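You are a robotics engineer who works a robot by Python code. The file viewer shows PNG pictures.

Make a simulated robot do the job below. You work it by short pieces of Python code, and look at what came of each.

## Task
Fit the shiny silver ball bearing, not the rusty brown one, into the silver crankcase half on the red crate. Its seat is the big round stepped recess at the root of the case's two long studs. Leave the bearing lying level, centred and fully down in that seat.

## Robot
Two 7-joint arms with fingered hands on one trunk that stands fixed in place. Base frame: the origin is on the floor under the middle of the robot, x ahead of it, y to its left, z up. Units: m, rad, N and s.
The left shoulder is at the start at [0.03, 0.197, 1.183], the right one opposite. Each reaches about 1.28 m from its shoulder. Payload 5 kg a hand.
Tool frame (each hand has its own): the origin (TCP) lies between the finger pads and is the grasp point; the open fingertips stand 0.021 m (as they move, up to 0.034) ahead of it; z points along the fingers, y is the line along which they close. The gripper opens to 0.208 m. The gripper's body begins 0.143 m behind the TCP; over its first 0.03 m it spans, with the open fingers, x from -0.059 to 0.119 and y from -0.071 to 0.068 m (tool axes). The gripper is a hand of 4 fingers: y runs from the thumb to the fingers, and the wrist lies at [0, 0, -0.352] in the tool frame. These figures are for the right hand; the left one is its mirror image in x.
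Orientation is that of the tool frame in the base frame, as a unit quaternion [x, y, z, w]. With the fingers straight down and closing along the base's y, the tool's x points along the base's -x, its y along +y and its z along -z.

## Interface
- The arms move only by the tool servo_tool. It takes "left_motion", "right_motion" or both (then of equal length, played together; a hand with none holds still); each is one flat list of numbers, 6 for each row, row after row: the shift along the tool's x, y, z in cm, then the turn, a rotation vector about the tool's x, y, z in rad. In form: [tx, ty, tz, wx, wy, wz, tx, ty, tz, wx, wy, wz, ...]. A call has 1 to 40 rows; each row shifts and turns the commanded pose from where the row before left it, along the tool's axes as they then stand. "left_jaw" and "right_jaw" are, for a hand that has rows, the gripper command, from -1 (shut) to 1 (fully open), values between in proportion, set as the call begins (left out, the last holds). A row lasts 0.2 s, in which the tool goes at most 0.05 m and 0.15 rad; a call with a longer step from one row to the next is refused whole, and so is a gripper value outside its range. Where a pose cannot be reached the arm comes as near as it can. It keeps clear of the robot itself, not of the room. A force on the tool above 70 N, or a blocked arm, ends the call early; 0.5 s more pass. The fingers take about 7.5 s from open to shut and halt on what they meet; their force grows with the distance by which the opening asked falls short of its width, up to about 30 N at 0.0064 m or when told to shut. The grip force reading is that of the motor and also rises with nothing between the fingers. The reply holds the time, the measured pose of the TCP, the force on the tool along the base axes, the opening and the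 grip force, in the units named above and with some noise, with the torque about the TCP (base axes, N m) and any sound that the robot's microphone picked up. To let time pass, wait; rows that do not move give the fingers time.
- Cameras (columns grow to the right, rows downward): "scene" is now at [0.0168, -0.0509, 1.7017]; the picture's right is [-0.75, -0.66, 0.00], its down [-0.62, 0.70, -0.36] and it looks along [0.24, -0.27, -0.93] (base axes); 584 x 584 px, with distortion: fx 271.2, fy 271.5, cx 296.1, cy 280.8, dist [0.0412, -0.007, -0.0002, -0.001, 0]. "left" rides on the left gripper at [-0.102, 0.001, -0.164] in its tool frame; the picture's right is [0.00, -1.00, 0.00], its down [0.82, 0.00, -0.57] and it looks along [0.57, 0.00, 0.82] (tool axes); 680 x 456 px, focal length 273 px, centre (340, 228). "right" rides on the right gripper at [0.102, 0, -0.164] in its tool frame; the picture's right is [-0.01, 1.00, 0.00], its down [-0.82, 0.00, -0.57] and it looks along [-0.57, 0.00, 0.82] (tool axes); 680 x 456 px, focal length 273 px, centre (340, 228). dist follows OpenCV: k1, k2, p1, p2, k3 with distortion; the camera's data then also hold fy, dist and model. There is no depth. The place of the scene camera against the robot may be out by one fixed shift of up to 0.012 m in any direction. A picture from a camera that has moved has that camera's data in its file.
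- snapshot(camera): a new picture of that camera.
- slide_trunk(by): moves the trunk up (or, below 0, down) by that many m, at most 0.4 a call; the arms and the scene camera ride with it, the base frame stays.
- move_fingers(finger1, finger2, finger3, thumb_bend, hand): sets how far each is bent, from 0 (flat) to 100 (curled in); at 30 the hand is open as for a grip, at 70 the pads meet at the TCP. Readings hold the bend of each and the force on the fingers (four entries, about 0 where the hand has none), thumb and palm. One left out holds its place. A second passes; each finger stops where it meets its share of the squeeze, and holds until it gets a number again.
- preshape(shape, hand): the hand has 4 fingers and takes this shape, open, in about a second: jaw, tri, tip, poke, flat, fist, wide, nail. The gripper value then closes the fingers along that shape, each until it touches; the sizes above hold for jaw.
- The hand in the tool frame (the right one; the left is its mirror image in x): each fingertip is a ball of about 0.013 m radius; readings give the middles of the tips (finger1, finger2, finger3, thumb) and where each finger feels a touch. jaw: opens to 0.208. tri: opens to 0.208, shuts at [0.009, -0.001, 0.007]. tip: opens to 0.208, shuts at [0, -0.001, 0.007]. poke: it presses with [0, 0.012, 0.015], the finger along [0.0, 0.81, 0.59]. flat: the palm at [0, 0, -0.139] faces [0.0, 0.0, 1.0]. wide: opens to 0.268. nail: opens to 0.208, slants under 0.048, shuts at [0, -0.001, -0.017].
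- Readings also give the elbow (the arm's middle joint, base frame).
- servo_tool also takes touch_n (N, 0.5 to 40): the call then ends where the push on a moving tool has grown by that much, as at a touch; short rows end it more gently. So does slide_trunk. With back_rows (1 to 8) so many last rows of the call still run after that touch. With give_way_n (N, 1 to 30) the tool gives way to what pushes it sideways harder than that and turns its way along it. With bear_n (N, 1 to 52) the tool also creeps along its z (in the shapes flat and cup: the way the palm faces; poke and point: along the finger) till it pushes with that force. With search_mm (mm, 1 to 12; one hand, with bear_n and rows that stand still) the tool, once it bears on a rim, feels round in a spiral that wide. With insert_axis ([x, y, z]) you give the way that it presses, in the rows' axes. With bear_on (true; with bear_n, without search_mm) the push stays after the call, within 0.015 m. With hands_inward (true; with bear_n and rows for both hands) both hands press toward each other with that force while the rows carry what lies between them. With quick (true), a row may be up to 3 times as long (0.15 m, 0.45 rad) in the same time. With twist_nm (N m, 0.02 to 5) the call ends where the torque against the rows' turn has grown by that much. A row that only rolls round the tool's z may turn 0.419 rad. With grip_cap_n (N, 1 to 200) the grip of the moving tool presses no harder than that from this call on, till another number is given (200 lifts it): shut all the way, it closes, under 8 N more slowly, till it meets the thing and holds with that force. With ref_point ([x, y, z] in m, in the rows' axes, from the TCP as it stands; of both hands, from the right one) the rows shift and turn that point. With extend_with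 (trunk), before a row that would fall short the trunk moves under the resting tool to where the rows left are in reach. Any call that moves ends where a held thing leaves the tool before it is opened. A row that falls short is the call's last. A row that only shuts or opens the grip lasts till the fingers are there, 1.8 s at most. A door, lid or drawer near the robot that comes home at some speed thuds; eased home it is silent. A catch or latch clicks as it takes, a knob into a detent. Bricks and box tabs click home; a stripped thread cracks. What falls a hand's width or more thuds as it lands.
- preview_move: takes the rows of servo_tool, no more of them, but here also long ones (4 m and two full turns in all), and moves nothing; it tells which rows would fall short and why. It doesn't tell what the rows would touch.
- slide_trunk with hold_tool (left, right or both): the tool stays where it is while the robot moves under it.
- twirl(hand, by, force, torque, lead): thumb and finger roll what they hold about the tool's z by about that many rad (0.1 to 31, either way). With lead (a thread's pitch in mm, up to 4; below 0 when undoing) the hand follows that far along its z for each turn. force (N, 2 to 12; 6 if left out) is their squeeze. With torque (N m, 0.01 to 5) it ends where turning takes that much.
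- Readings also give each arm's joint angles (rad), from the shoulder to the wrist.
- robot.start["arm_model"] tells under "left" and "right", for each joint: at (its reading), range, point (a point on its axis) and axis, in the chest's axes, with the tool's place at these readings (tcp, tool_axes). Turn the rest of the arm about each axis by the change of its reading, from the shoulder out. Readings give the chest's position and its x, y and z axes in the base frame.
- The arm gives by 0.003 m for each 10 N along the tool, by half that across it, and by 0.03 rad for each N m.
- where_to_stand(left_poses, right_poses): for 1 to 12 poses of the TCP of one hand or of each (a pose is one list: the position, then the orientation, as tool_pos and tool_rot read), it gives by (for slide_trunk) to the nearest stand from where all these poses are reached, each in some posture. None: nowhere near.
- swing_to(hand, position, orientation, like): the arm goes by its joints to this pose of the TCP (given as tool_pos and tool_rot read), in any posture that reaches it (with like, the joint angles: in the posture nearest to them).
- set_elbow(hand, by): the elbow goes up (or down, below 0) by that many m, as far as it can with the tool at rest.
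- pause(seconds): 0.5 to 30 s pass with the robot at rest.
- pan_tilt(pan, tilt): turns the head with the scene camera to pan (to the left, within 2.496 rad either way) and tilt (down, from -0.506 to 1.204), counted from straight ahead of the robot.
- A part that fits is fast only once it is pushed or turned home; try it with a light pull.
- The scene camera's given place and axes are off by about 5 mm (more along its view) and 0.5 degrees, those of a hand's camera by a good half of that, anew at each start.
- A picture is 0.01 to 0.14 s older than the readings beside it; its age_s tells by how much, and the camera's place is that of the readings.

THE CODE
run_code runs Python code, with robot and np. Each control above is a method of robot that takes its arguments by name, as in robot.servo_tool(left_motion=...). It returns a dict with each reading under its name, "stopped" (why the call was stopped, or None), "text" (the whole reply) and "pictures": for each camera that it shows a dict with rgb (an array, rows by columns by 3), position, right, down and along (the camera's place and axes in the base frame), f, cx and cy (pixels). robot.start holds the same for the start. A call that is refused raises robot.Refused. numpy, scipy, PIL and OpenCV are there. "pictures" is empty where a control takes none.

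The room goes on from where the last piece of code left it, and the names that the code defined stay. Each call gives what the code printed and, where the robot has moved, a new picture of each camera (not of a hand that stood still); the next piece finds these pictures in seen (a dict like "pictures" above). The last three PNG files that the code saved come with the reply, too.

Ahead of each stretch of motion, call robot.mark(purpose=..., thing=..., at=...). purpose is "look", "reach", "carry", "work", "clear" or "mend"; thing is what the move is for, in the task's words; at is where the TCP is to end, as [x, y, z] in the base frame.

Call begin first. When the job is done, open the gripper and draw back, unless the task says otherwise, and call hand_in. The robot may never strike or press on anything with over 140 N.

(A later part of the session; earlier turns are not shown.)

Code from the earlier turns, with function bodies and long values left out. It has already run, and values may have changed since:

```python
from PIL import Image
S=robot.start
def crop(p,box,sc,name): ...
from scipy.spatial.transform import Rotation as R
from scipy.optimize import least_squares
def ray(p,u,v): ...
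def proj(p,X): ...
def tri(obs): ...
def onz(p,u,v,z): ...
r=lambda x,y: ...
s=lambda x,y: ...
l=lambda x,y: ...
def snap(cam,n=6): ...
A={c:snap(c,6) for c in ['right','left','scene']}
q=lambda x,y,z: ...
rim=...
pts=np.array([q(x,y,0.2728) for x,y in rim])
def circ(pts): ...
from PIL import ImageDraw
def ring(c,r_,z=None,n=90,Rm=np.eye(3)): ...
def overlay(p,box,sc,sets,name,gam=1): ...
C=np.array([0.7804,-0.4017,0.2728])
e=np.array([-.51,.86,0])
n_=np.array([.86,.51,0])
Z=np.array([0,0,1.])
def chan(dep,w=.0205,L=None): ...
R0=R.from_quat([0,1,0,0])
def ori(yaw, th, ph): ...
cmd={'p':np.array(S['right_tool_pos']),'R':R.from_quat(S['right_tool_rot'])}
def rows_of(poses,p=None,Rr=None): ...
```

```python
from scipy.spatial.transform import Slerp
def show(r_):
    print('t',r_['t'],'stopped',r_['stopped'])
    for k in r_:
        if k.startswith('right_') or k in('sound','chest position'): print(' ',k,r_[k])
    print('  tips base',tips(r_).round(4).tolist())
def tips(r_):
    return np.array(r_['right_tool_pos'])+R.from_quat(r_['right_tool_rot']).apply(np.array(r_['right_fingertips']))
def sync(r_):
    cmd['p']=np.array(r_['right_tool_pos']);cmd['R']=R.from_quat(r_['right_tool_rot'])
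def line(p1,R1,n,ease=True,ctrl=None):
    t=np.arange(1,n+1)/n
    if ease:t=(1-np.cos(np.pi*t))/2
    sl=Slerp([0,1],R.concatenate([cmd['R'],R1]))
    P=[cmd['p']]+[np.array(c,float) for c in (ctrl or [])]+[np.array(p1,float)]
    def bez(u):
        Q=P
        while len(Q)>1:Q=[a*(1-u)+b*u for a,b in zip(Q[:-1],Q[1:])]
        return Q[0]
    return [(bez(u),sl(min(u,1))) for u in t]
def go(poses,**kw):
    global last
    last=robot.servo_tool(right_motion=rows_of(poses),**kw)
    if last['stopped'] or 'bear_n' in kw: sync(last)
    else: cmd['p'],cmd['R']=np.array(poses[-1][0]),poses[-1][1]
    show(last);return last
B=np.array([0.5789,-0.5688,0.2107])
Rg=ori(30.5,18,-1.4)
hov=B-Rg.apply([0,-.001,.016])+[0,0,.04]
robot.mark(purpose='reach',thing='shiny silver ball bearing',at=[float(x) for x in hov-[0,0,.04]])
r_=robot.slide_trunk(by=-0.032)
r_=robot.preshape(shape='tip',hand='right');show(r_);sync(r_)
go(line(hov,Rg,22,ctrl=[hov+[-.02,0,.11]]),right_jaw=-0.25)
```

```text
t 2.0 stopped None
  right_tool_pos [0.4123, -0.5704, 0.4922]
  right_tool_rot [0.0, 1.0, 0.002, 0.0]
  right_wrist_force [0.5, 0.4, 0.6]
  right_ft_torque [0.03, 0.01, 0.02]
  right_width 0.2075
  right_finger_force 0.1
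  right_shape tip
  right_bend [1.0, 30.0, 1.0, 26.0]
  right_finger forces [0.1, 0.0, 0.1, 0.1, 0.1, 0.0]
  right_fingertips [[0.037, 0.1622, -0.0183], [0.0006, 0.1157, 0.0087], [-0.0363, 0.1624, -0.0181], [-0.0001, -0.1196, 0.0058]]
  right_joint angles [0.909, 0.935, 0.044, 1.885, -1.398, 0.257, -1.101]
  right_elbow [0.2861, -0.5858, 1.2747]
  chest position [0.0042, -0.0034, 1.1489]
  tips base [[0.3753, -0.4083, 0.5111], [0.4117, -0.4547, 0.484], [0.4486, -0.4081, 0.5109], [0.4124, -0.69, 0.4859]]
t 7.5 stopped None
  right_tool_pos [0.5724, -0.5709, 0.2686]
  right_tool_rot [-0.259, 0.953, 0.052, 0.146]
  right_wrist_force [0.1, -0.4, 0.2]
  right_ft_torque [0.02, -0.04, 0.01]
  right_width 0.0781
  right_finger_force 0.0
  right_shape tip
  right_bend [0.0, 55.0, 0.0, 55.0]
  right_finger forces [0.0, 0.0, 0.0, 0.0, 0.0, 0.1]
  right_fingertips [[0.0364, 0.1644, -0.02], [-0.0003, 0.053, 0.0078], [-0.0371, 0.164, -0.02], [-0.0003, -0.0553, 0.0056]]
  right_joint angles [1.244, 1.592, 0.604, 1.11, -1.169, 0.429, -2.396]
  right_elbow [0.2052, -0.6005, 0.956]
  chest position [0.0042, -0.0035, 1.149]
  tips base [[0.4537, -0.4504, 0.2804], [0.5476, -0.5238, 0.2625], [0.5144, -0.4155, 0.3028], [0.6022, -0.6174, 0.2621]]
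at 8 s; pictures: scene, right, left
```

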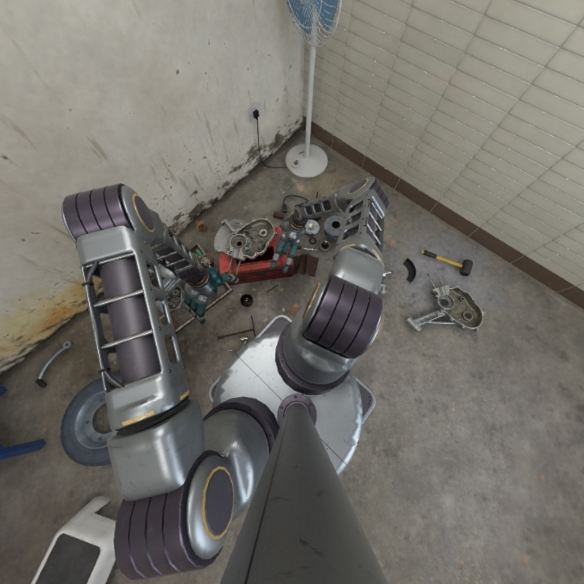

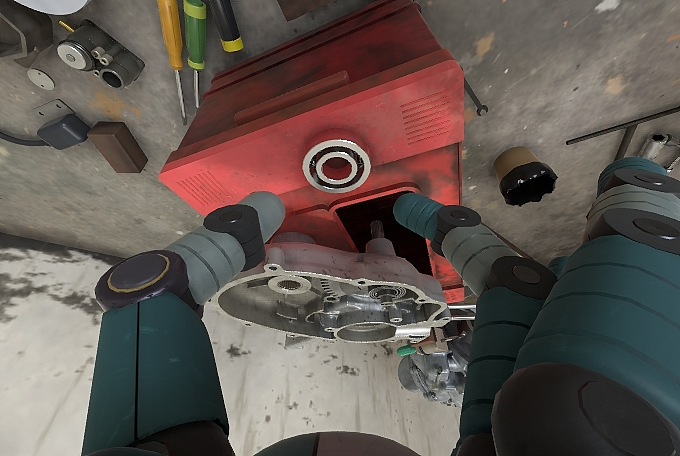

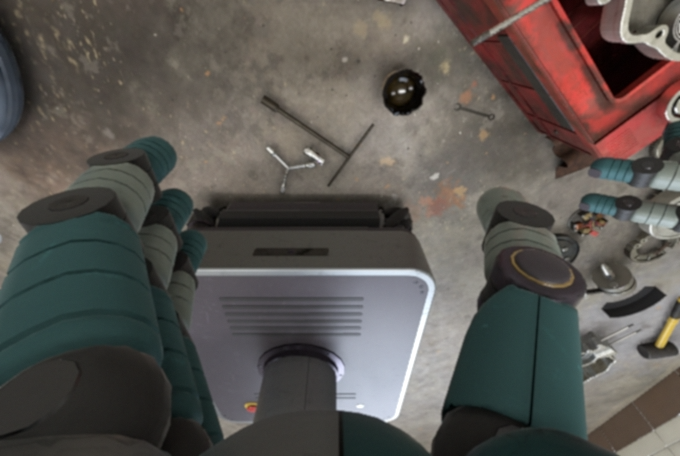

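```python
H={c:snap(c,4) for c in ['right','left']}
print({k:v for k,v in H['right'].items() if k!='rgb'})
T=tips(last)
def sil(p,c,r_):
    d=c-p['position'];d/=np.linalg.norm(d);a=np.cross(d,[0,0,1]);a/=np.linalg.norm(a);b=np.cross(d,a)
    return ring(c,r_,Rm=np.stack([a,b,d],1),n=40)
overlay(H['right'],(295,120,380,200),12,[(ring(B,.0288),'cyan'),(ring(B,.0288,B[2]-.015),'yellow'),(ring(B,.0125),'lime')],'a.png')
overlay(H['right'],(200,120,480,280),5,[(sil(H['right'],T[1],.013),'cyan'),(sil(H['right'],T[3],.015),'yellow')],'b.png')
overlay(H['right'],(260,255,480,360),6,[(ring(C,.045,n=40),'red'),(chan(.01),'orange'),(chan(.01,L=.096),'orange')],'c.png',.8)
```

```text
{'position': array([ 0.4479, -0.6471,  0.3963]), 'right': array([-0.505 ,  0.8627,  0.0255]), 'down': array([0.5348, 0.2898, 0.7937]), 'along': array([ 0.6773,  0.4144, -0.6078]), 'f': 273.2, 'cx': 340.0, 'cy': 228.0, 'age_s': 0.021}
at 8 s; pictures: a.png, b.png, c.png
```

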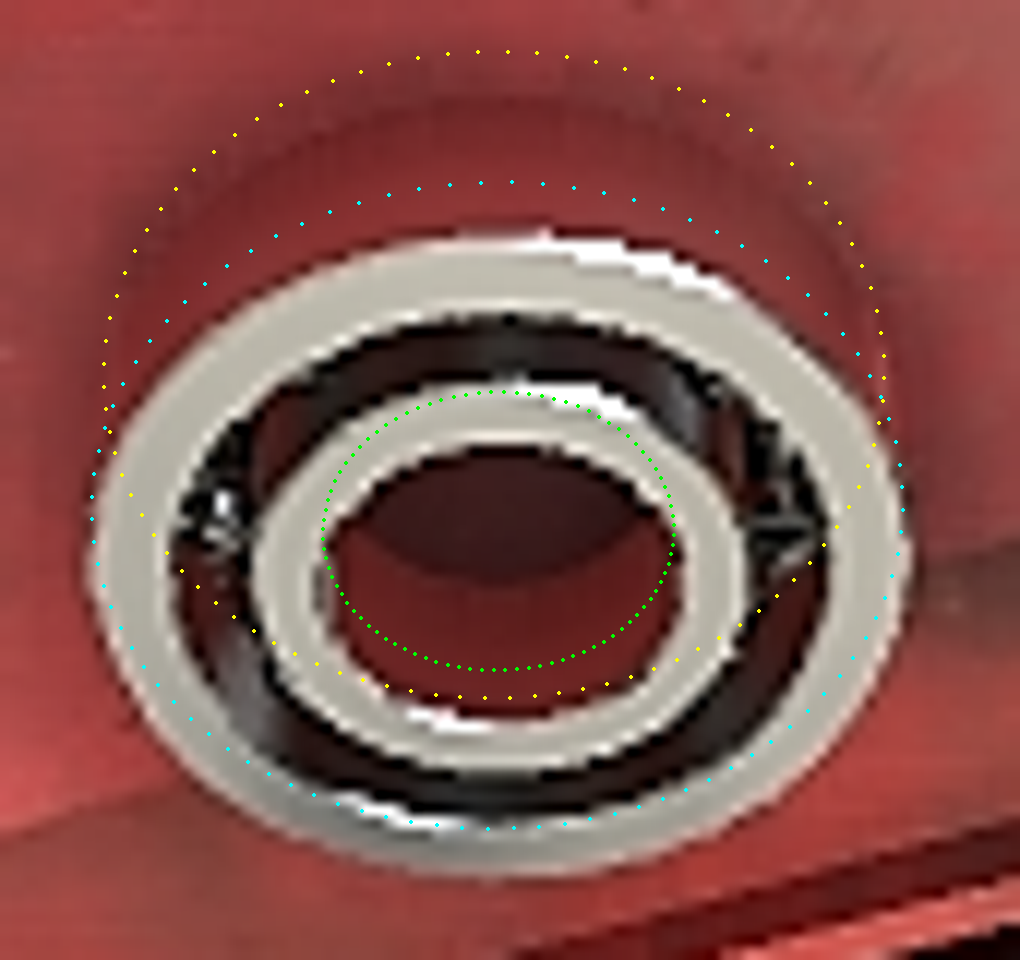

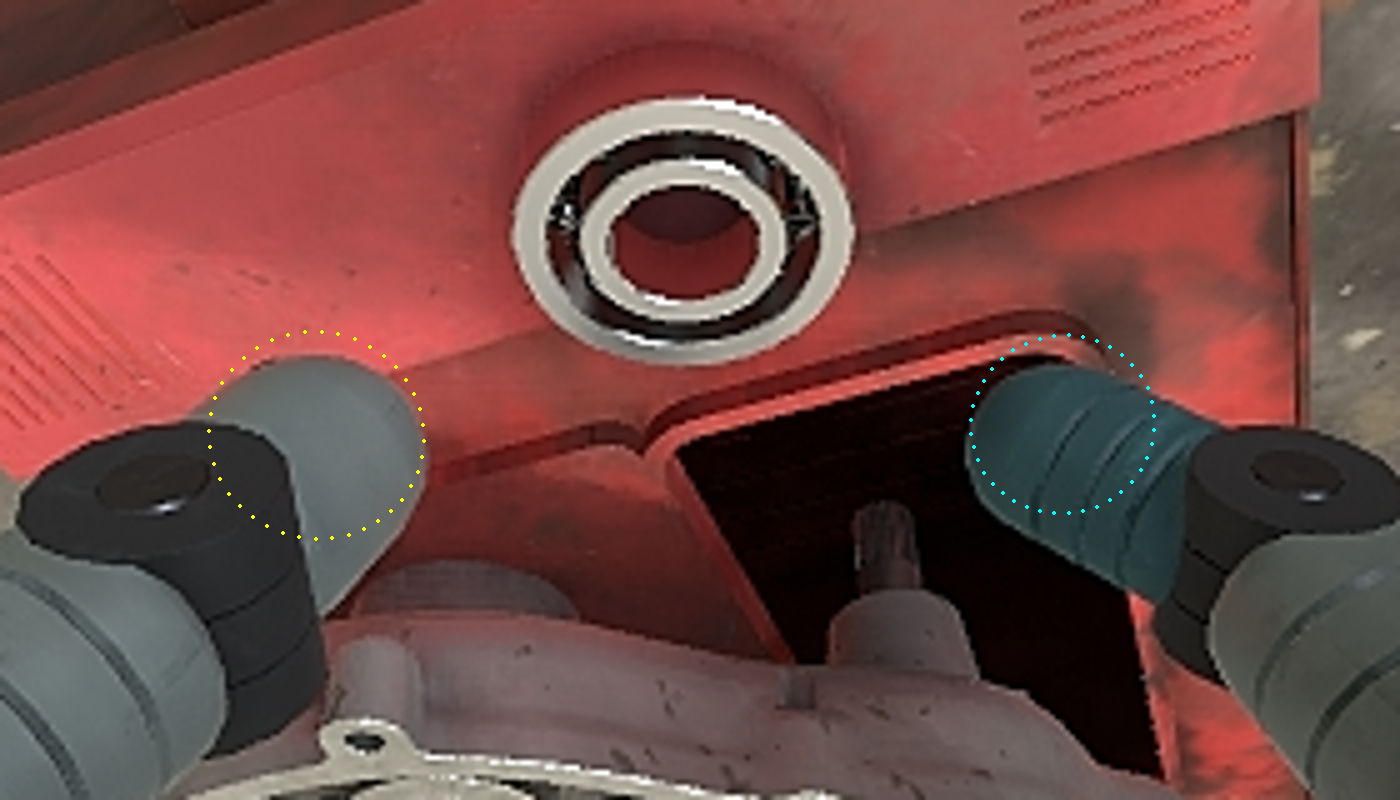

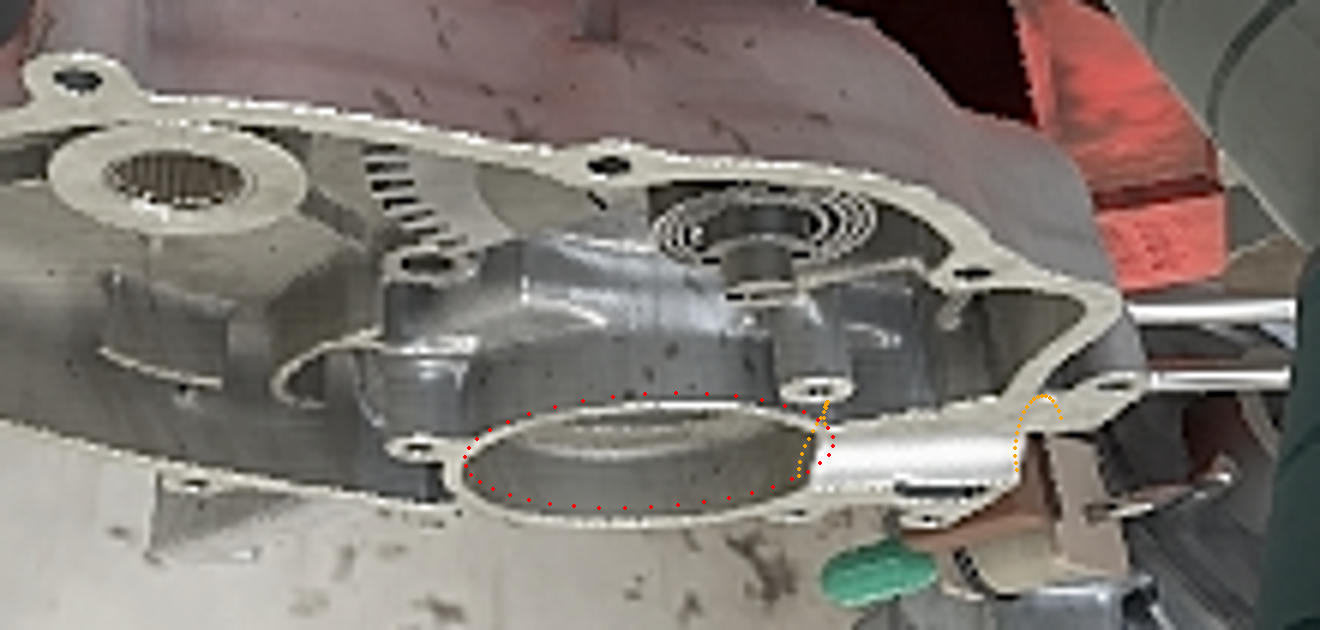

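```python
from scipy.ndimage import map_coordinates
def dark(p,u,v,rx=2.2,ry=2):
    g=p['rgb'].astype(float).mean(2)
    for it in range(5):
        xs,ys=np.meshgrid(np.linspace(-rx,rx,21),np.linspace(-ry,ry,21))
        m=(xs/rx)**2+(ys/ry)**2<=1
        val=map_coordinates(g,[v+ys,u+xs],order=3)
        w=np.clip((val[m].min()+val[m].max())/2-val,0,None)*m
        u+=(w*xs).sum()/w.sum();v+=(w*ys).sum()/w.sum()
    return u,v
a0=dict(A=(303,513),B=(519,487),C=(736,498),D=(902,558),E=(933,722),F=(749,614),G=(597,734),I=(553,633),J=(510,804),K=(849,741))
a1=dict(A=(77,79),B=(609,164),C=(971,273),D=(1117,383),E=(926,518),F=(818,391),G=(416,447),I=(426,263),J=(196,484),K=(796,513))
OBS={}
for k in a0:
    u0=dark(A['right'],270+a0[k][0]/5-.4,150+a0[k][1]/5-.4)
    u1=(260+a1[k][0]/6-.42,255+a1[k][1]/6-.42)
    OBS[k]=[('right',A['right'],*u0),('right',H['right'],*u1)]
    print(k,tri([o[1:] for o in OBS[k]]))
crop(H['left'],(540,0,680,180),6,'a.png')
crop(A['left'],(540,0,680,180),6,'b.png')
T0=tips(S)
overlay(A['right'],(140,120,580,280),3.5,[(sil(A['right'],T0[i],.013 if i<3 else .015),'yellow') for i in range(4)],'c.png')
```

```text
A (array([ 0.6555608 , -0.58887079,  0.27800719]), [array([-0.3,  0.3]), array([ 1. , -0.5])])
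B (array([ 0.6436179 , -0.5045734 ,  0.27733409]), [array([-0.2,  0.4]), array([ 0.7, -0.6])])
C (array([ 0.6500808 , -0.41950196,  0.27716092]), [array([-0.2,  0.4]), array([ 0.6, -0.5])])
D (array([ 0.68146381, -0.34718614,  0.27706384]), [array([-0.1,  0.2]), array([ 0.3, -0.2])])
E (array([ 0.78202766, -0.30892435,  0.2757564 ]), [array([-0.3,  0.4]), array([ 0.6, -0.4])])
F (array([ 0.71350532, -0.40339265,  0.27712557]), [array([-0.2,  0.4]), array([ 0.6, -0.4])])
G (array([ 0.78724061, -0.46147272,  0.27610406]), [array([-0.4,  0.4]), array([ 0.8, -0.5])])
I (array([ 0.75160984, -0.47871607,  0.24827858]), [array([-0.2,  0.3]), array([ 0.5, -0.3])])
J (array([ 0.83457202, -0.49666391,  0.27663346]), [array([-0.3,  0.2]), array([ 0.6, -0.3])])
K (array([ 0.79222197, -0.34565158,  0.27639394]), [array([-0.2,  0.3]), array([ 0.4, -0.3])])
at 8 s; pictures: a.png, b.png, c.png
```

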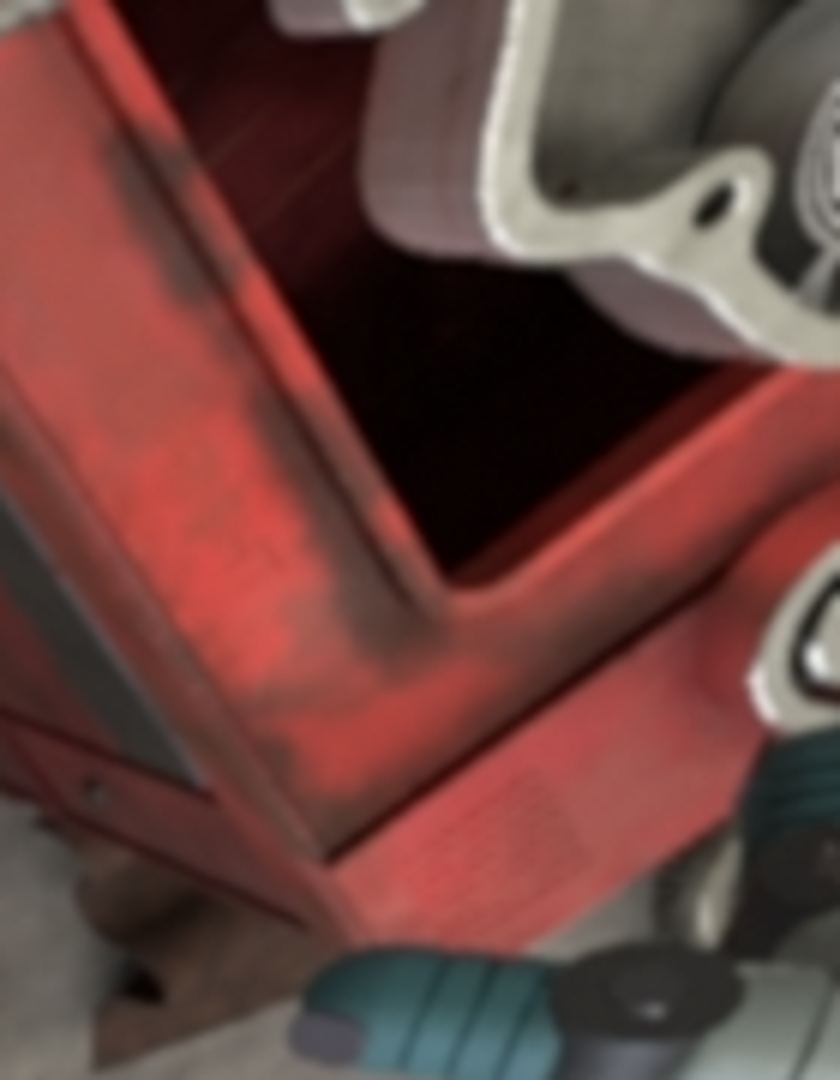

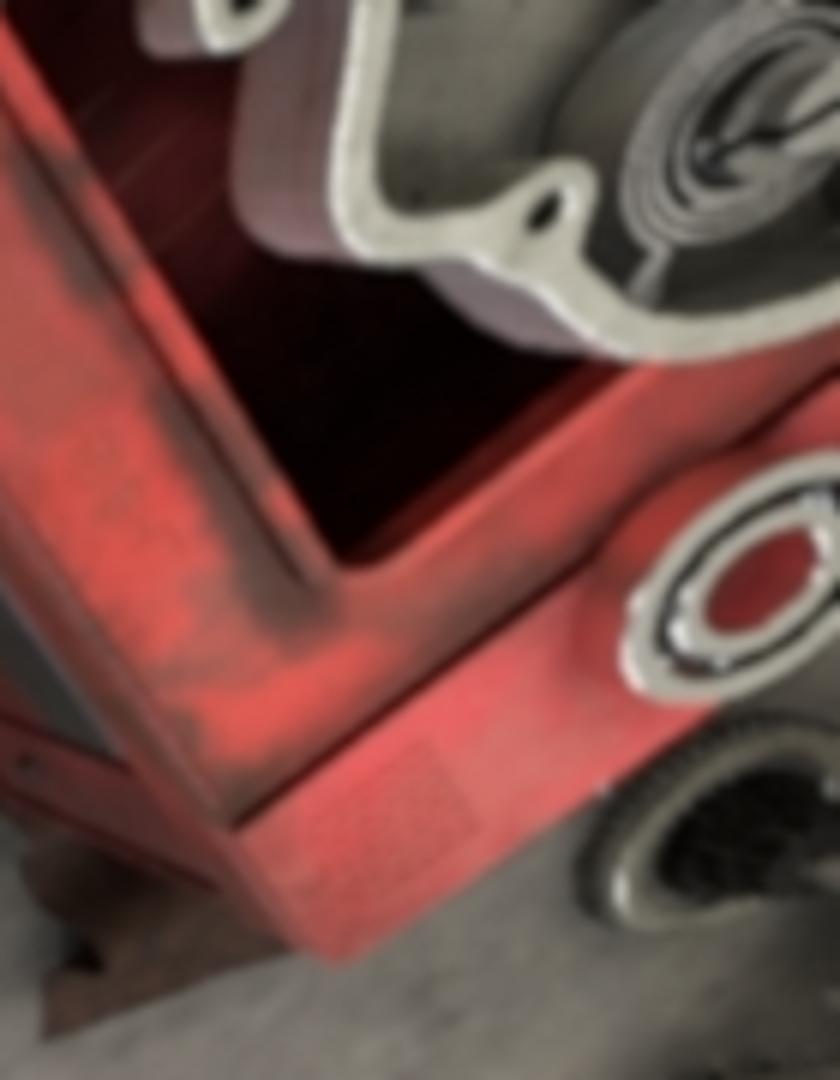

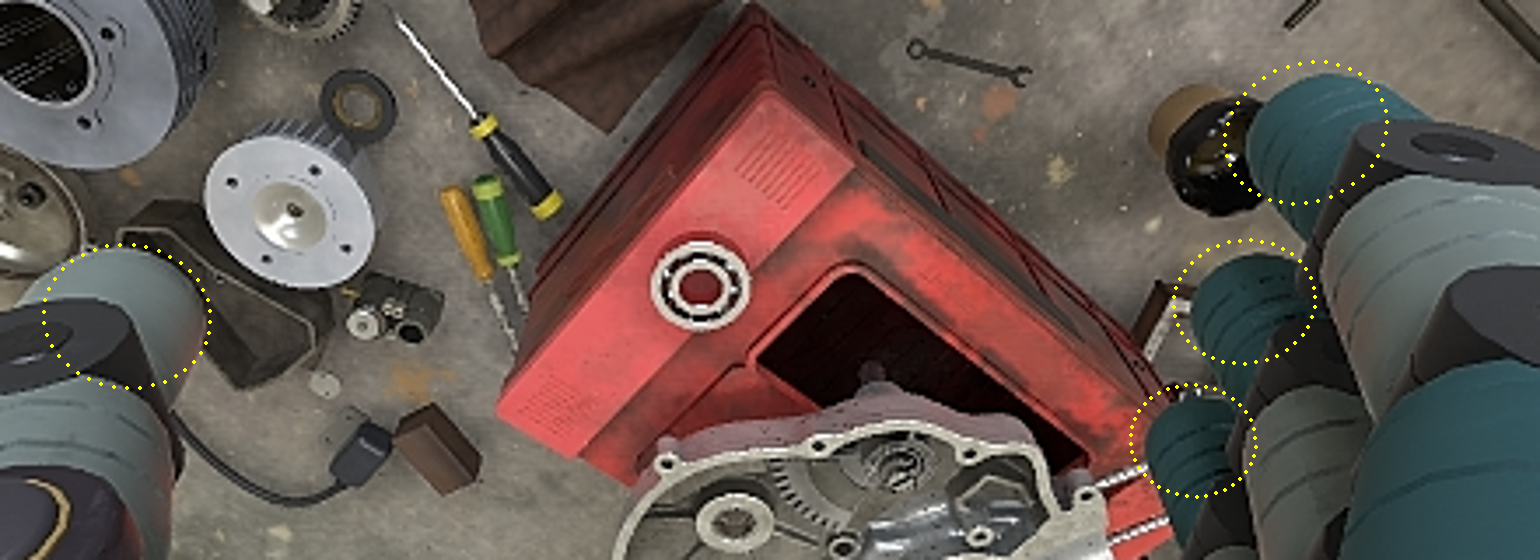

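```python
def corr(p,x):
    M=np.stack([p['right'],p['down'],p['along']],1)
    q_=dict(p);q_['position']=p['position']+M@x[:3]
    M2=M@R.from_rotvec(x[3:6]).as_matrix()
    q_['right'],q_['down'],q_['along']=M2.T
    return q_
def edges(p,X,c,img,w=3,sign=-1):
    # strongest edge along the outward direction near the projected points X
    U=proj(p,X);c0=proj(p,c)[0];out=[]
    for u in U:
        d=(u-c0)/np.linalg.norm(u-c0);t=np.linspace(-w,w,61)
        v=map_coordinates(img,[u[1]+t*d[1],u[0]+t*d[0]],order=3)
        g=sign*np.gradient(v,t);i=np.argmax(g);out.append([*(u+t[i]*d),g[i]])
    return np.array(out)
B1=tri([(A['right'],339.7,201.4),(H['right'],336.1,167.9)])[0];print(B1)
G=lambda p:np.minimum(p['rgb'][:,:,1].astype(float),185)
E0=edges(A['right'],ring(B1,.0285,n=36),B1,G(A['right']),1.5)
E1=edges(H['right'],ring(B1,.0285,n=36),B1,G(H['right']),2.5)
OBS['C']+= [('left',A['left'],540+546/6-.42,210/6-.42),('left',H['left'],540+715/6-.42,205/6-.42)]
OBS['cc']=[('right',A['right'],383.6,166.6),('right',H['right'],200+1310/5-.4,120+107/5-.4),('left',A['left'],540+232/6-.42,832/6-.42)]
keys=[k for k in OBS if k!='cc']
def cres(p,E,c,r_):
    pts=np.array([onz(p,u,v,c[2]) for u,v in E[:,:2]])
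    return (np.linalg.norm(pts[:,:2]-c[:2],axis=1)-r_)*p['f']/np.linalg.norm(c-p['position'])
def F(x):
    cs={'right':x[:6],'left':x[6:12]};b=x[12:15];rb=x[15];zt=x[16];res=[]
    for i,k in enumerate(keys):
        X=x[17+3*i:20+3*i]
        for c,p,u,v in OBS[k]:res+=list((proj(corr(p,cs[c]),X)[0]-[u,v])/.4)
        if k!='I':res.append((X[2]-zt)/.0008)
    res+=list(cres(corr(A['right'],x[:6]),E0,b,rb)/.7)+list(cres(corr(H['right'],x[:6]),E1,b,rb)/.7)
    res+=list((proj(corr(A['left'],x[6:12]),b)[0]-[540+766/6-.42,577/6-.42])/.7)
    for c in cs.values():res+=list(c[:3]/.002)+list(c[3:]/.004)
    return np.array(res)
x0=np.concatenate([np.zeros(12),B1,[.0285,.276]]+[tri([o[1:] for o in OBS[k]])[0] for k in keys])
so=least_squares(F,x0,x_scale=.001,loss='soft_l1');x=so.x
print(x[:6].round(4),x[6:12].round(4),'bearing',x[12:16].round(4),'top',x[16],so.cost)
print(np.sqrt(np.diag(np.linalg.inv(so.jac.T@so.jac)))[:17].round(4))
XR=x[:6];B=x[12:15];rb=x[15]
print({k:x[17+3*i:20+3*i].round(4).tolist() for i,k in enumerate(keys)})
h=corr(H['right'],XR)
overlay(h,(295,120,380,200),12,[(ring(B,rb),'cyan'),(ring(B,rb,B[2]-.016),'yellow'),(ring(B,.0125),'lime'),(ring(B,.0125,B[2]-.016),'white')],'a.png')
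overlay(h,(200,120,480,280),5,[(sil(h,T[1],.013),'cyan'),(sil(h,T[3],.015),'yellow')],'b.png')
```

```text
[ 0.57665666 -0.5693137   0.21663757]
[ 0.0029  0.0001  0.002  -0.0032  0.0004 -0.0029] [ 0.0009  0.0004 -0.0019 -0.0016 -0.0001  0.003 ] bearing [ 0.5779 -0.566   0.2175  0.0283] top 0.2771391660199857 31.4008640486132
[0.0022 0.0017 0.0022 0.0026 0.0027 0.0035 0.0021 0.0018 0.0025 0.0039
 0.0032 0.0044 0.0016 0.0022 0.0022 0.0003 0.0019]
{'A': [0.658, -0.5853, 0.2771], 'B': [0.6447, -0.5011, 0.2772], 'C': [0.6504, -0.4162, 0.2772], 'D': [0.6814, -0.3442, 0.2773], 'E': [0.7813, -0.3065, 0.2769], 'F': [0.7141, -0.4, 0.2773], 'G': [0.7876, -0.4582, 0.277], 'I': [0.7527, -0.4751, 0.2485], 'J': [0.8358, -0.4928, 0.2771], 'K': [0.7921, -0.3425, 0.2771]}
at 8 s; pictures: a.png, b.png
```

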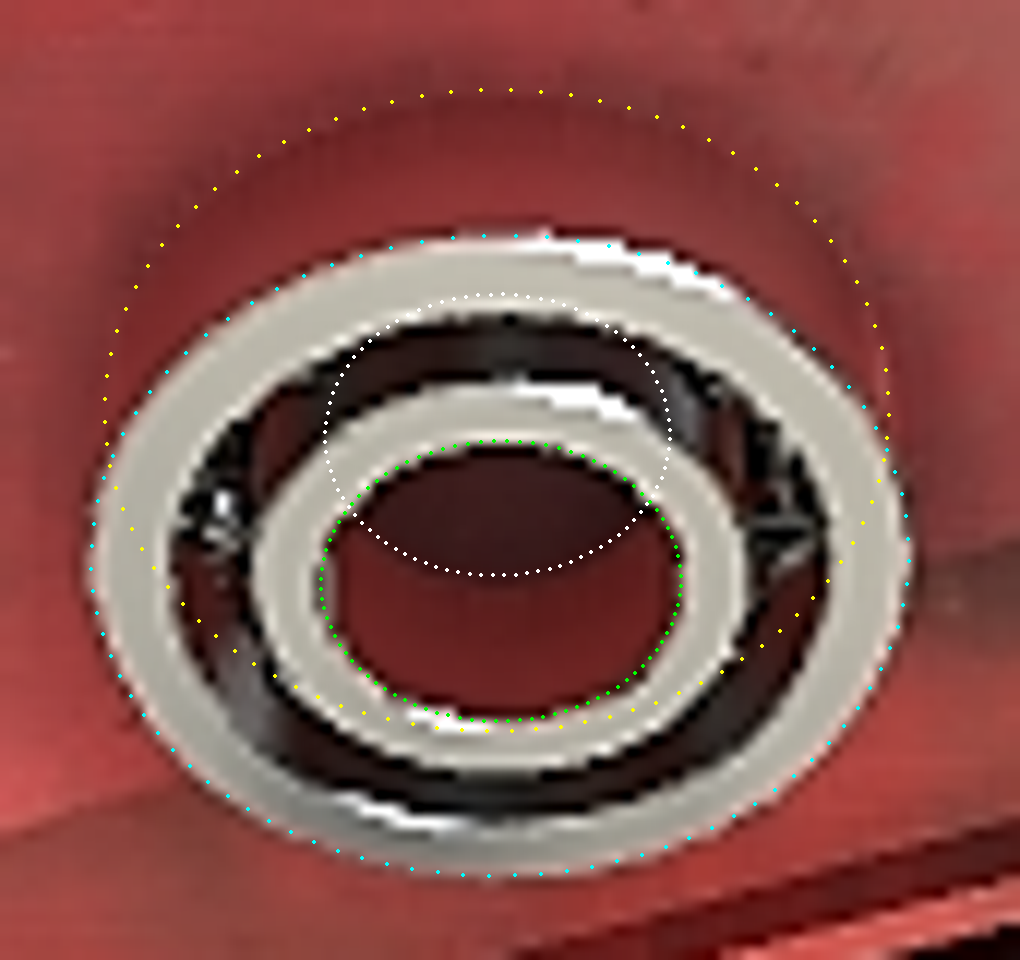

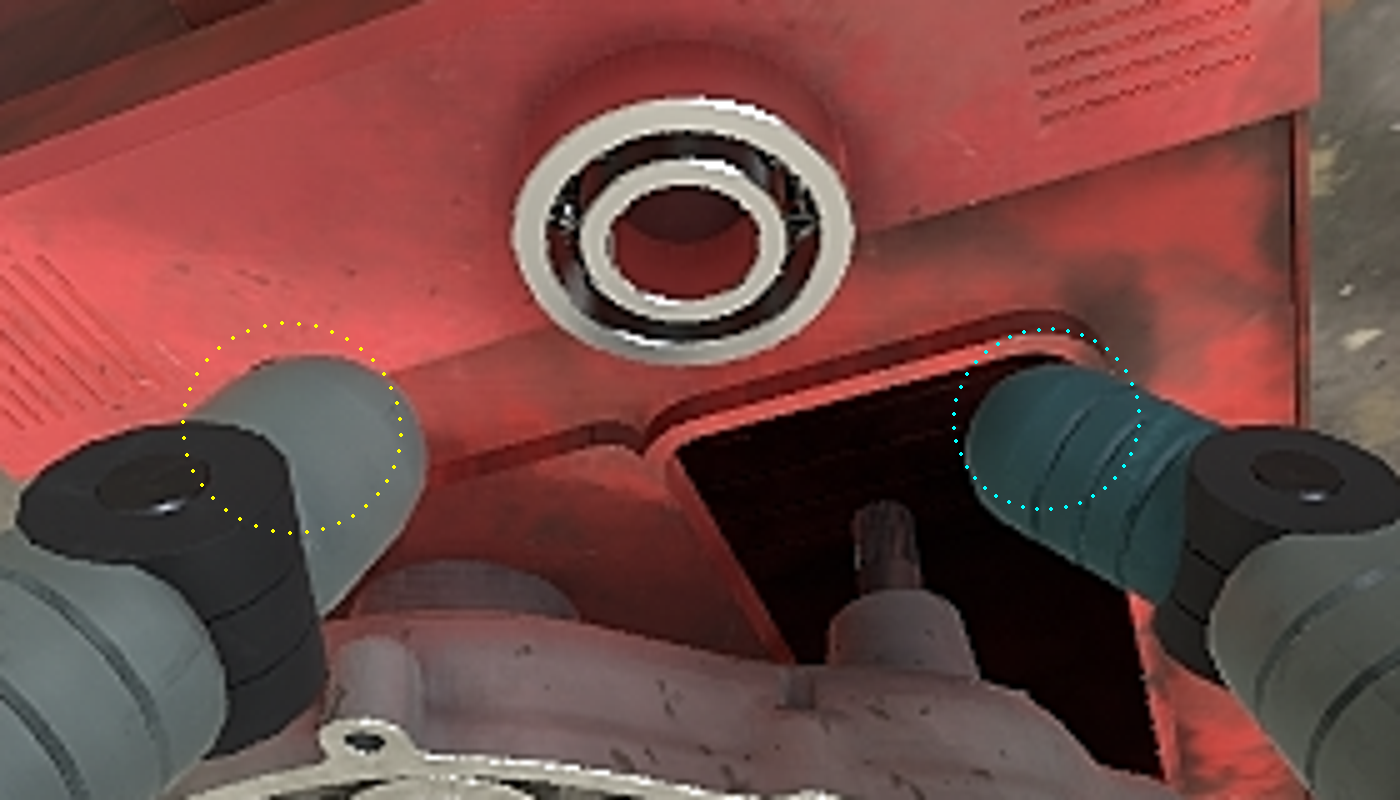

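```python
def state(n=8):
    rs=[robot.snapshot(camera='right') for i in range(n)]
    o=dict(rs[-1])
    for k in o:
        if k.startswith('right_') and k!='right_shape':o[k]=np.mean([q_[k] for q_ in rs],0).round(4)
    return o
r_=robot.snapshot(camera='right');print(r_.keys());print(r_['text'])
print({k:v for k,v in r_['pictures']['right'].items() if k!='rgb'})
print({k:v for k,v in last['pictures'].get('right',{}).items() if k!='rgb'})
print(cmd['p'],cmd['R'].as_quat())
# camera in the tool frame, from the start readings
Rs=R.from_quat(S['right_tool_rot']);p=S['pictures']['right']
Mct=Rs.inv().as_matrix()@np.stack([p['right'],p['down'],p['along']],1);pct=Rs.inv().apply(p['position']-np.array(S['right_tool_pos']))
def toolfrom(p):
    Rt=R.from_matrix(np.stack([p['right'],p['down'],p['along']],1)@Mct.T)
    return p['position']-Rt.apply(pct),Rt
pt,Rt=toolfrom(H['right']);print(pct,pt,Rt.as_quat())
T=pt+Rt.apply(np.array(last['right_fingertips']));print(T)
overlay(h,(200,120,480,280),5,[(sil(h,T[1],.013),'cyan'),(sil(h,T[3],.015),'yellow')],'a.png')
overlay(H['right'],(200,120,480,280),5,[(sil(h,T[1],.013),'cyan'),(sil(h,T[3],.015),'yellow')],'b.png')
```

```text
dict_keys(['stopped', 'text', 'taken', 'pictures'])
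taken
{'position': array([ 0.4479, -0.6471,  0.3963]), 'right': array([-0.505 ,  0.8627,  0.0255]), 'down': array([0.5348, 0.2898, 0.7937]), 'along': array([ 0.6773,  0.4144, -0.6078]), 'f': 273.2, 'cx': 340.0, 'cy': 228.0, 'age_s': 0.021}
{}
[ 0.57432565 -0.57078794  0.2659356 ] [-0.26161734  0.95233538  0.05278577  0.14774084]
[ 0.1031      0.0015326  -0.16629727] [ 0.57539998 -0.57026792  0.2693066 ] [-0.25852499  0.95356226  0.05151798  0.14570427]
[[ 0.45686256 -0.44958791  0.28103414]
 [ 0.55068005 -0.52313639  0.26318502]
 [ 0.51762024 -0.41479736  0.30340672]
 [ 0.60514937 -0.6167669   0.26279826]]
at 8 s; pictures: a.png, b.png
```

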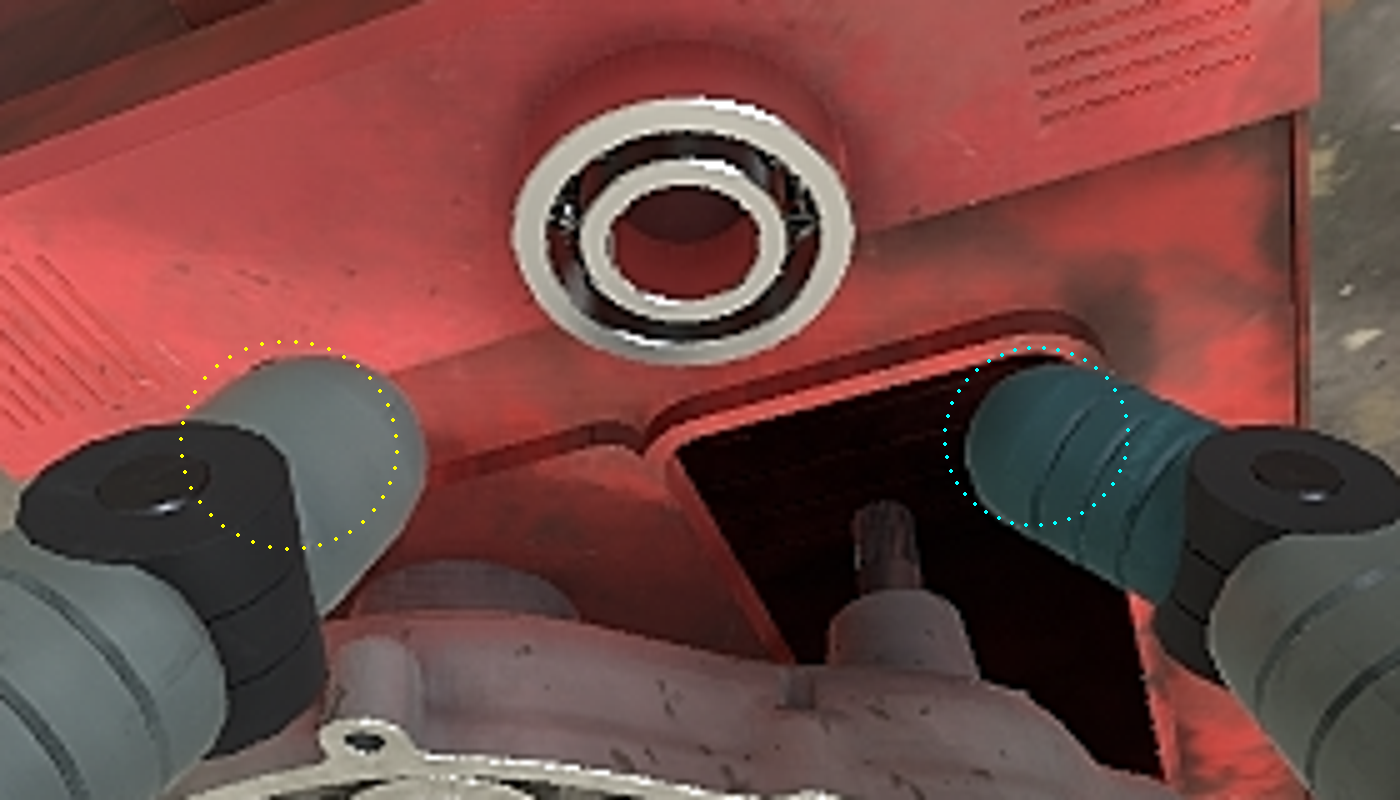

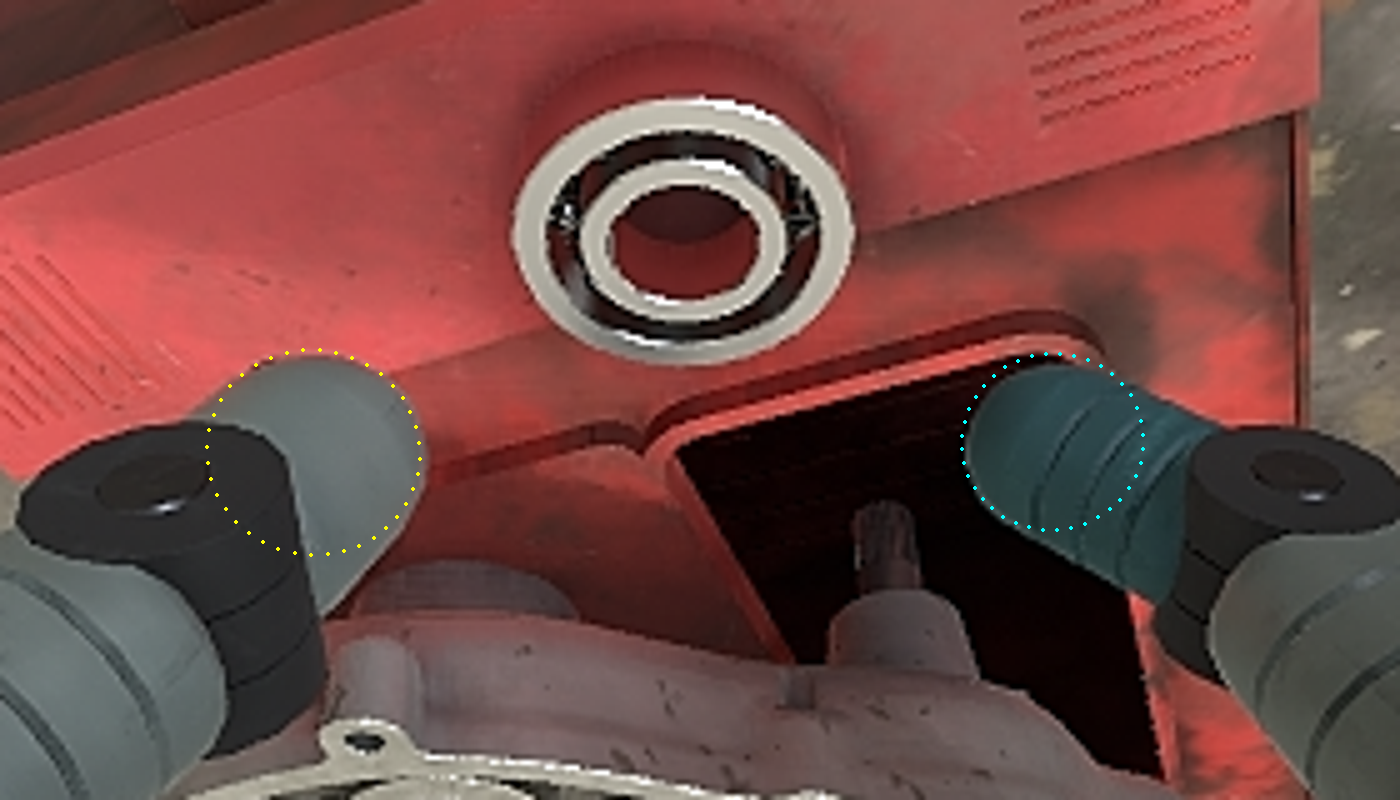

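```python
Rg=ori(30.5,18,0)
p0=cmd['p'].copy()
mid=p0+[-.0011,-.0005,-.042]
poses=line(mid,Rg,9,ease=False)+[(mid-[0,0,.001*i],Rg) for i in range(1,11)]
go(poses,touch_n=2.5,right_jaw=-0.32)
print(last['text'])
```

```text
t 10.5 stopped stopped in row 12 (right hand): the force on the tool changed by as much as was asked; the commanded pose now lies on the row's line, as far along as the tool got
  right_tool_pos [0.5718, -0.5706, 0.225]
  right_tool_rot [-0.259, 0.953, 0.039, 0.15]
  right_wrist_force [-0.5, 0.6, -0.4]
  right_ft_torque [-0.02, -0.04, -0.01]
  right_width 0.0713
  right_finger_force 0.0
  right_shape tip
  right_bend [0.0, 57.0, 0.0, 56.0]
  right_finger forces [0.0, 0.0, 0.1, 0.0, 0.0, 0.0]
  right_fingertips [[0.0368, 0.1628, -0.0176], [0.0, 0.0481, 0.0079], [-0.0373, 0.1626, -0.0179], [0.0001, -0.0513, 0.0058]]
  right_joint angles [1.246, 1.695, 0.639, 0.991, -1.211, 0.424, -2.44]
  right_elbow [0.2026, -0.5766, 0.9126]
  chest position [0.0043, -0.0035, 1.1489]
  tips base [[0.4546, -0.4506, 0.2299], [0.5496, -0.5279, 0.2173], [0.5154, -0.4151, 0.2529], [0.5992, -0.614, 0.2196]]
t: 10.5
left_tool_pos: [0.544, -0.0854, 0.4569]
left_tool_rot: [-0.001, 1.0, 0.001, -0.001]
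left_wrist_force: [-0.4, -0.3, 0.7]
left_ft_torque: [-0.02, 0.02, 0.03]
left_width: 0.2078
left_finger_force: 0.0
left_shape: jaw
left_bend: [30.0, 30.0, 30.0, 30.0]
left_finger forces: [0.0, 0.1, 0.0, 0.1, 0.0, 0.0]
left_fingertips: [[-0.037, 0.1166, 0.008], [0.0, 0.118, 0.0078], [0.0368, 0.1168, 0.0081], [0.0002, -0.1202, 0.0061]]
left_joint angles: [-0.571, 1.473, -0.318, 1.691, 0.077, 0.159, 2.004]
left_elbow: [0.4428, -0.0324, 1.2409]
right_tool_pos: [0.5718, -0.5706, 0.225]
right_tool_rot: [-0.259, 0.953, 0.039, 0.15]
right_wrist_force: [-0.5, 0.6, -0.4]
right_ft_torque: [-0.02, -0.04, -0.01]
right_width: 0.0713
right_finger_force: 0.0
right_shape: tip
right_bend: [0.0, 57.0, 0.0, 56.0]
right_finger forces: [0.0, 0.0, 0.1, 0.0, 0.0, 0.0]
right_fingertips: [[0.0368, 0.1628, -0.0176], [0.0, 0.0481, 0.0079], [-0.0373, 0.1626, -0.0179], [0.0001, -0.0513, 0.0058]]
right_joint angles: [1.246, 1.695, 0.639, 0.991, -1.211, 0.424, -2.44]
right_elbow: [0.2026, -0.5766, 0.9126]
right joints allow a turn about the tool's z of: [6.283, -0.524]
trunk travel left (down, up): [-0.003, 0.487]
chest position: [0.0043, -0.0035, 1.1489]
chest axes: [[1.0, 0.0, -0.0035], [0.0, 1.0, 0.003], [0.0035, -0.003, 1.0]]
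head pan, tilt: [-0.845, 1.201]
stopped in row 12 (right hand): the force on the tool changed by as much as was asked; the commanded pose now lies on the row's line, as far along as the tool got
at 11 s; pictures: scene, right
```

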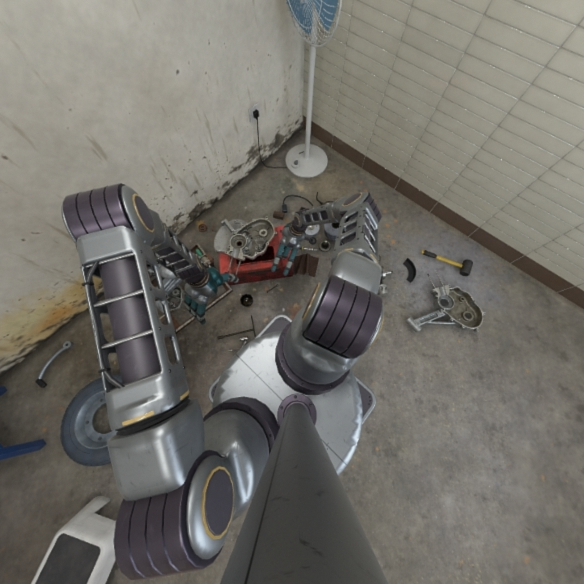

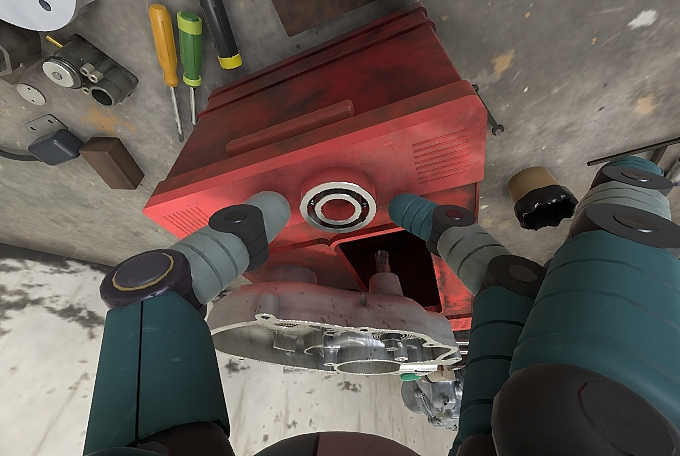

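```python
G1=snap('right',4)
pt,Rt=toolfrom(G1);print(pt,Rt.as_quat())
T=pt+Rt.apply(np.array(last['right_fingertips']));print(T)
E2=edges(G1,ring(B1,.0285,n=36),B1,G(G1),4)
so=least_squares(lambda x:np.concatenate([cres(A['right'],E0,x[:3],x[3]),cres(H['right'],E1,x[:3],x[3]),cres(G1,E2,x[:3],x[3])]),[*B1,.028],x_scale=.001,loss='soft_l1',f_scale=.3);print(so.x,so.fun.std())
so=least_squares(lambda x:np.concatenate([cres(H['right'],E1,x[:3],x[3]),cres(G1,E2,x[:3],x[3])]),[*B1,.028],x_scale=.001,loss='soft_l1',f_scale=.3);print(so.x,so.fun.std())
B2=so.x[:3];rb=so.x[3]
overlay(G1,(230,150,450,260),6,[(sil(G1,T[1],.013),'cyan'),(sil(G1,T[3],.015),'yellow'),(ring(B2,rb),'cyan'),(ring(B2,rb,B2[2]-.016),'yellow')],'a.png')
```

```text
[ 0.5731741  -0.57020885  0.22452658] [-0.25906951  0.95347211  0.03846342  0.14931336]
[[ 0.45599603 -0.45015405  0.22942414]
 [ 0.55095065 -0.5275172   0.21680897]
 [ 0.51686691 -0.41461525  0.25228611]
 [ 0.60056087 -0.61364498  0.21917799]]
[ 0.5765385  -0.56900188  0.21785955  0.02807356] 1.6193667382175168
[ 0.57936508 -0.56757998  0.21488636  0.02865648] 1.8864200890540297
at 11 s; pictures: a.png
```

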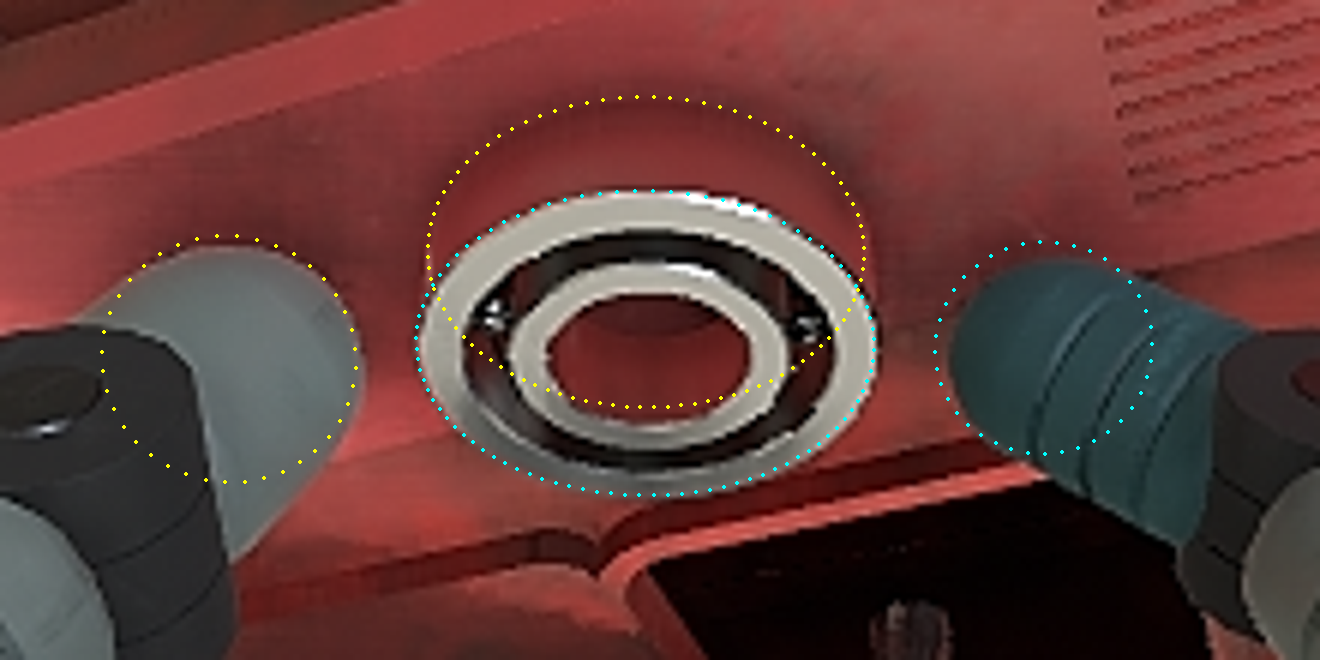

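```python
def CH(p):
    a=p['rgb'].astype(float);return -(a[:,:,0]-a[:,:,1])
def CH2(p):
    a=p['rgb'].astype(float);return np.minimum(a[:,:,1]-.38*a[:,:,0],115)
for ch in (CH,CH2):
    Es=[edges(p,ring(B2,.0283,n=60),B2,ch(p),2.5) for p in (A['right'],H['right'],G1)]
    for idx in ([0,1,2],[1,2],[0,2]):
        so=least_squares(lambda x:np.concatenate([cres((A['right'],H['right'],G1)[i],Es[i],x[:3],x[3]) for i in idx]),[*B1,.028],x_scale=.001,loss='soft_l1',f_scale=.3);print(idx,so.x.round(4),so.fun.std())
```

```text
[0, 1, 2] [ 0.5768 -0.5688  0.2177  0.0284] 0.621086771834488
[1, 2] [ 0.5789 -0.5678  0.2155  0.0288] 0.5415150242430445
[0, 2] [ 0.5754 -0.5692  0.2188  0.0281] 0.2665880674892201
[0, 1, 2] [ 0.5767 -0.569   0.218   0.0282] 0.8717764905424441
[1, 2] [ 0.5787 -0.5681  0.216   0.0287] 0.9369386897206996
[0, 2] [ 0.5753 -0.5692  0.219   0.028 ] 0.6833156517209719
at 11 s; pictures: none, as the robot has not moved
```

```python
def still(n):return [(cmd['p'].copy(),cmd['R'])]*n
go(still(3),bear_n=4)
go(still(5),bear_n=4,right_jaw=-1,grip_cap_n=14)
print(last['text'].split('head pan')[1])
G2=snap('right',3)
pt,Rt=toolfrom(G2);T=pt+Rt.apply(np.array(last['right_fingertips']));print(pt,T)
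B2=np.array([.5753,-.5692,.219]);rb=.028
overlay(G2,(230,150,450,260),6,[(sil(G2,T[1],.013),'cyan'),(sil(G2,T[3],.015),'yellow'),(ring(B2,rb),'cyan')],'a.png')
```

```text
t 11.4 stopped None
  right_tool_pos [0.5712, -0.5733, 0.2257]
  right_tool_rot [-0.259, 0.953, 0.039, 0.15]
  right_wrist_force [-0.5, 0.2, 4.7]
  right_mean force [-0.34, 0.37, 2.69]
  right_ft_torque [0.07, 0.06, -0.01]
  right_width 0.0712
  right_finger_force 0.1
  right_shape tip
  right_bend [0.0, 56.0, 0.0, 56.0]
  right_finger forces [0.1, 3.6, 0.0, 0.0, 1.3, 0.1]
  right_fingertips [[0.0368, 0.1628, -0.0176], [0.0, 0.0481, 0.0079], [-0.0373, 0.1626, -0.0179], [0.0001, -0.0513, 0.0058]]
  right_touch [None, [0.0082, 0.0471, 0.0232], None, [0.0086, -0.0563, 0.0235]]
  right_joint angles [1.246, 1.698, 0.642, 0.984, -1.21, 0.426, -2.447]
  right_elbow [0.2061, -0.5734, 0.9087]
  chest position [0.004, -0.0033, 1.1489]
  tips base [[0.454, -0.4533, 0.2306], [0.549, -0.5306, 0.218], [0.5148, -0.4178, 0.2536], [0.5986, -0.6167, 0.2203]]
t 13.9 stopped None
  right_tool_pos [0.5715, -0.5736, 0.2257]
  right_tool_rot [-0.26, 0.953, 0.036, 0.15]
  right_wrist_force [0.9, -0.3, 3.8]
  right_mean force [0.76, -0.24, 3.68]
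  right_ft_torque [-0.12, -0.1, -0.01]
  right_width 0.0495
  right_finger_force 14.1
  right_shape tip
  right_bend [13.0, 61.0, 20.0, 60.0]
  right_finger forces [0.0, 13.9, 0.1, 0.0, 16.1, 0.0]
  right_fingertips [[0.0371, 0.1422, -0.0019], [-0.0003, 0.0378, 0.0083], [-0.0376, 0.1331, 0.0028], [-0.0003, -0.0404, 0.0038]]
  right_touch [None, [0.0, 0.0286, 0.0097], None, [0.0041, -0.0325, 0.0122]]
  right_joint angles [1.246, 1.696, 0.637, 0.988, -1.213, 0.421, -2.442]
  right_elbow [0.2041, -0.5749, 0.9124]
  chest position [0.0041, -0.0033, 1.1489]
  tips base [[0.4685, -0.4693, 0.2149], [0.5548, -0.5396, 0.2175], [0.5356, -0.4402, 0.2332], [0.5932, -0.6077, 0.2226]]
, tilt: [-0.845, 1.201]
[ 0.57480913 -0.5723168   0.22490824] [[ 0.4721728  -0.46768198  0.21403633]
 [ 0.55823032 -0.53831474  0.21673369]
 [ 0.53935135 -0.43881301  0.23243784]
 [ 0.59643511 -0.60650959  0.22176821]]
at 14 s; pictures: scene, right, a.png
```

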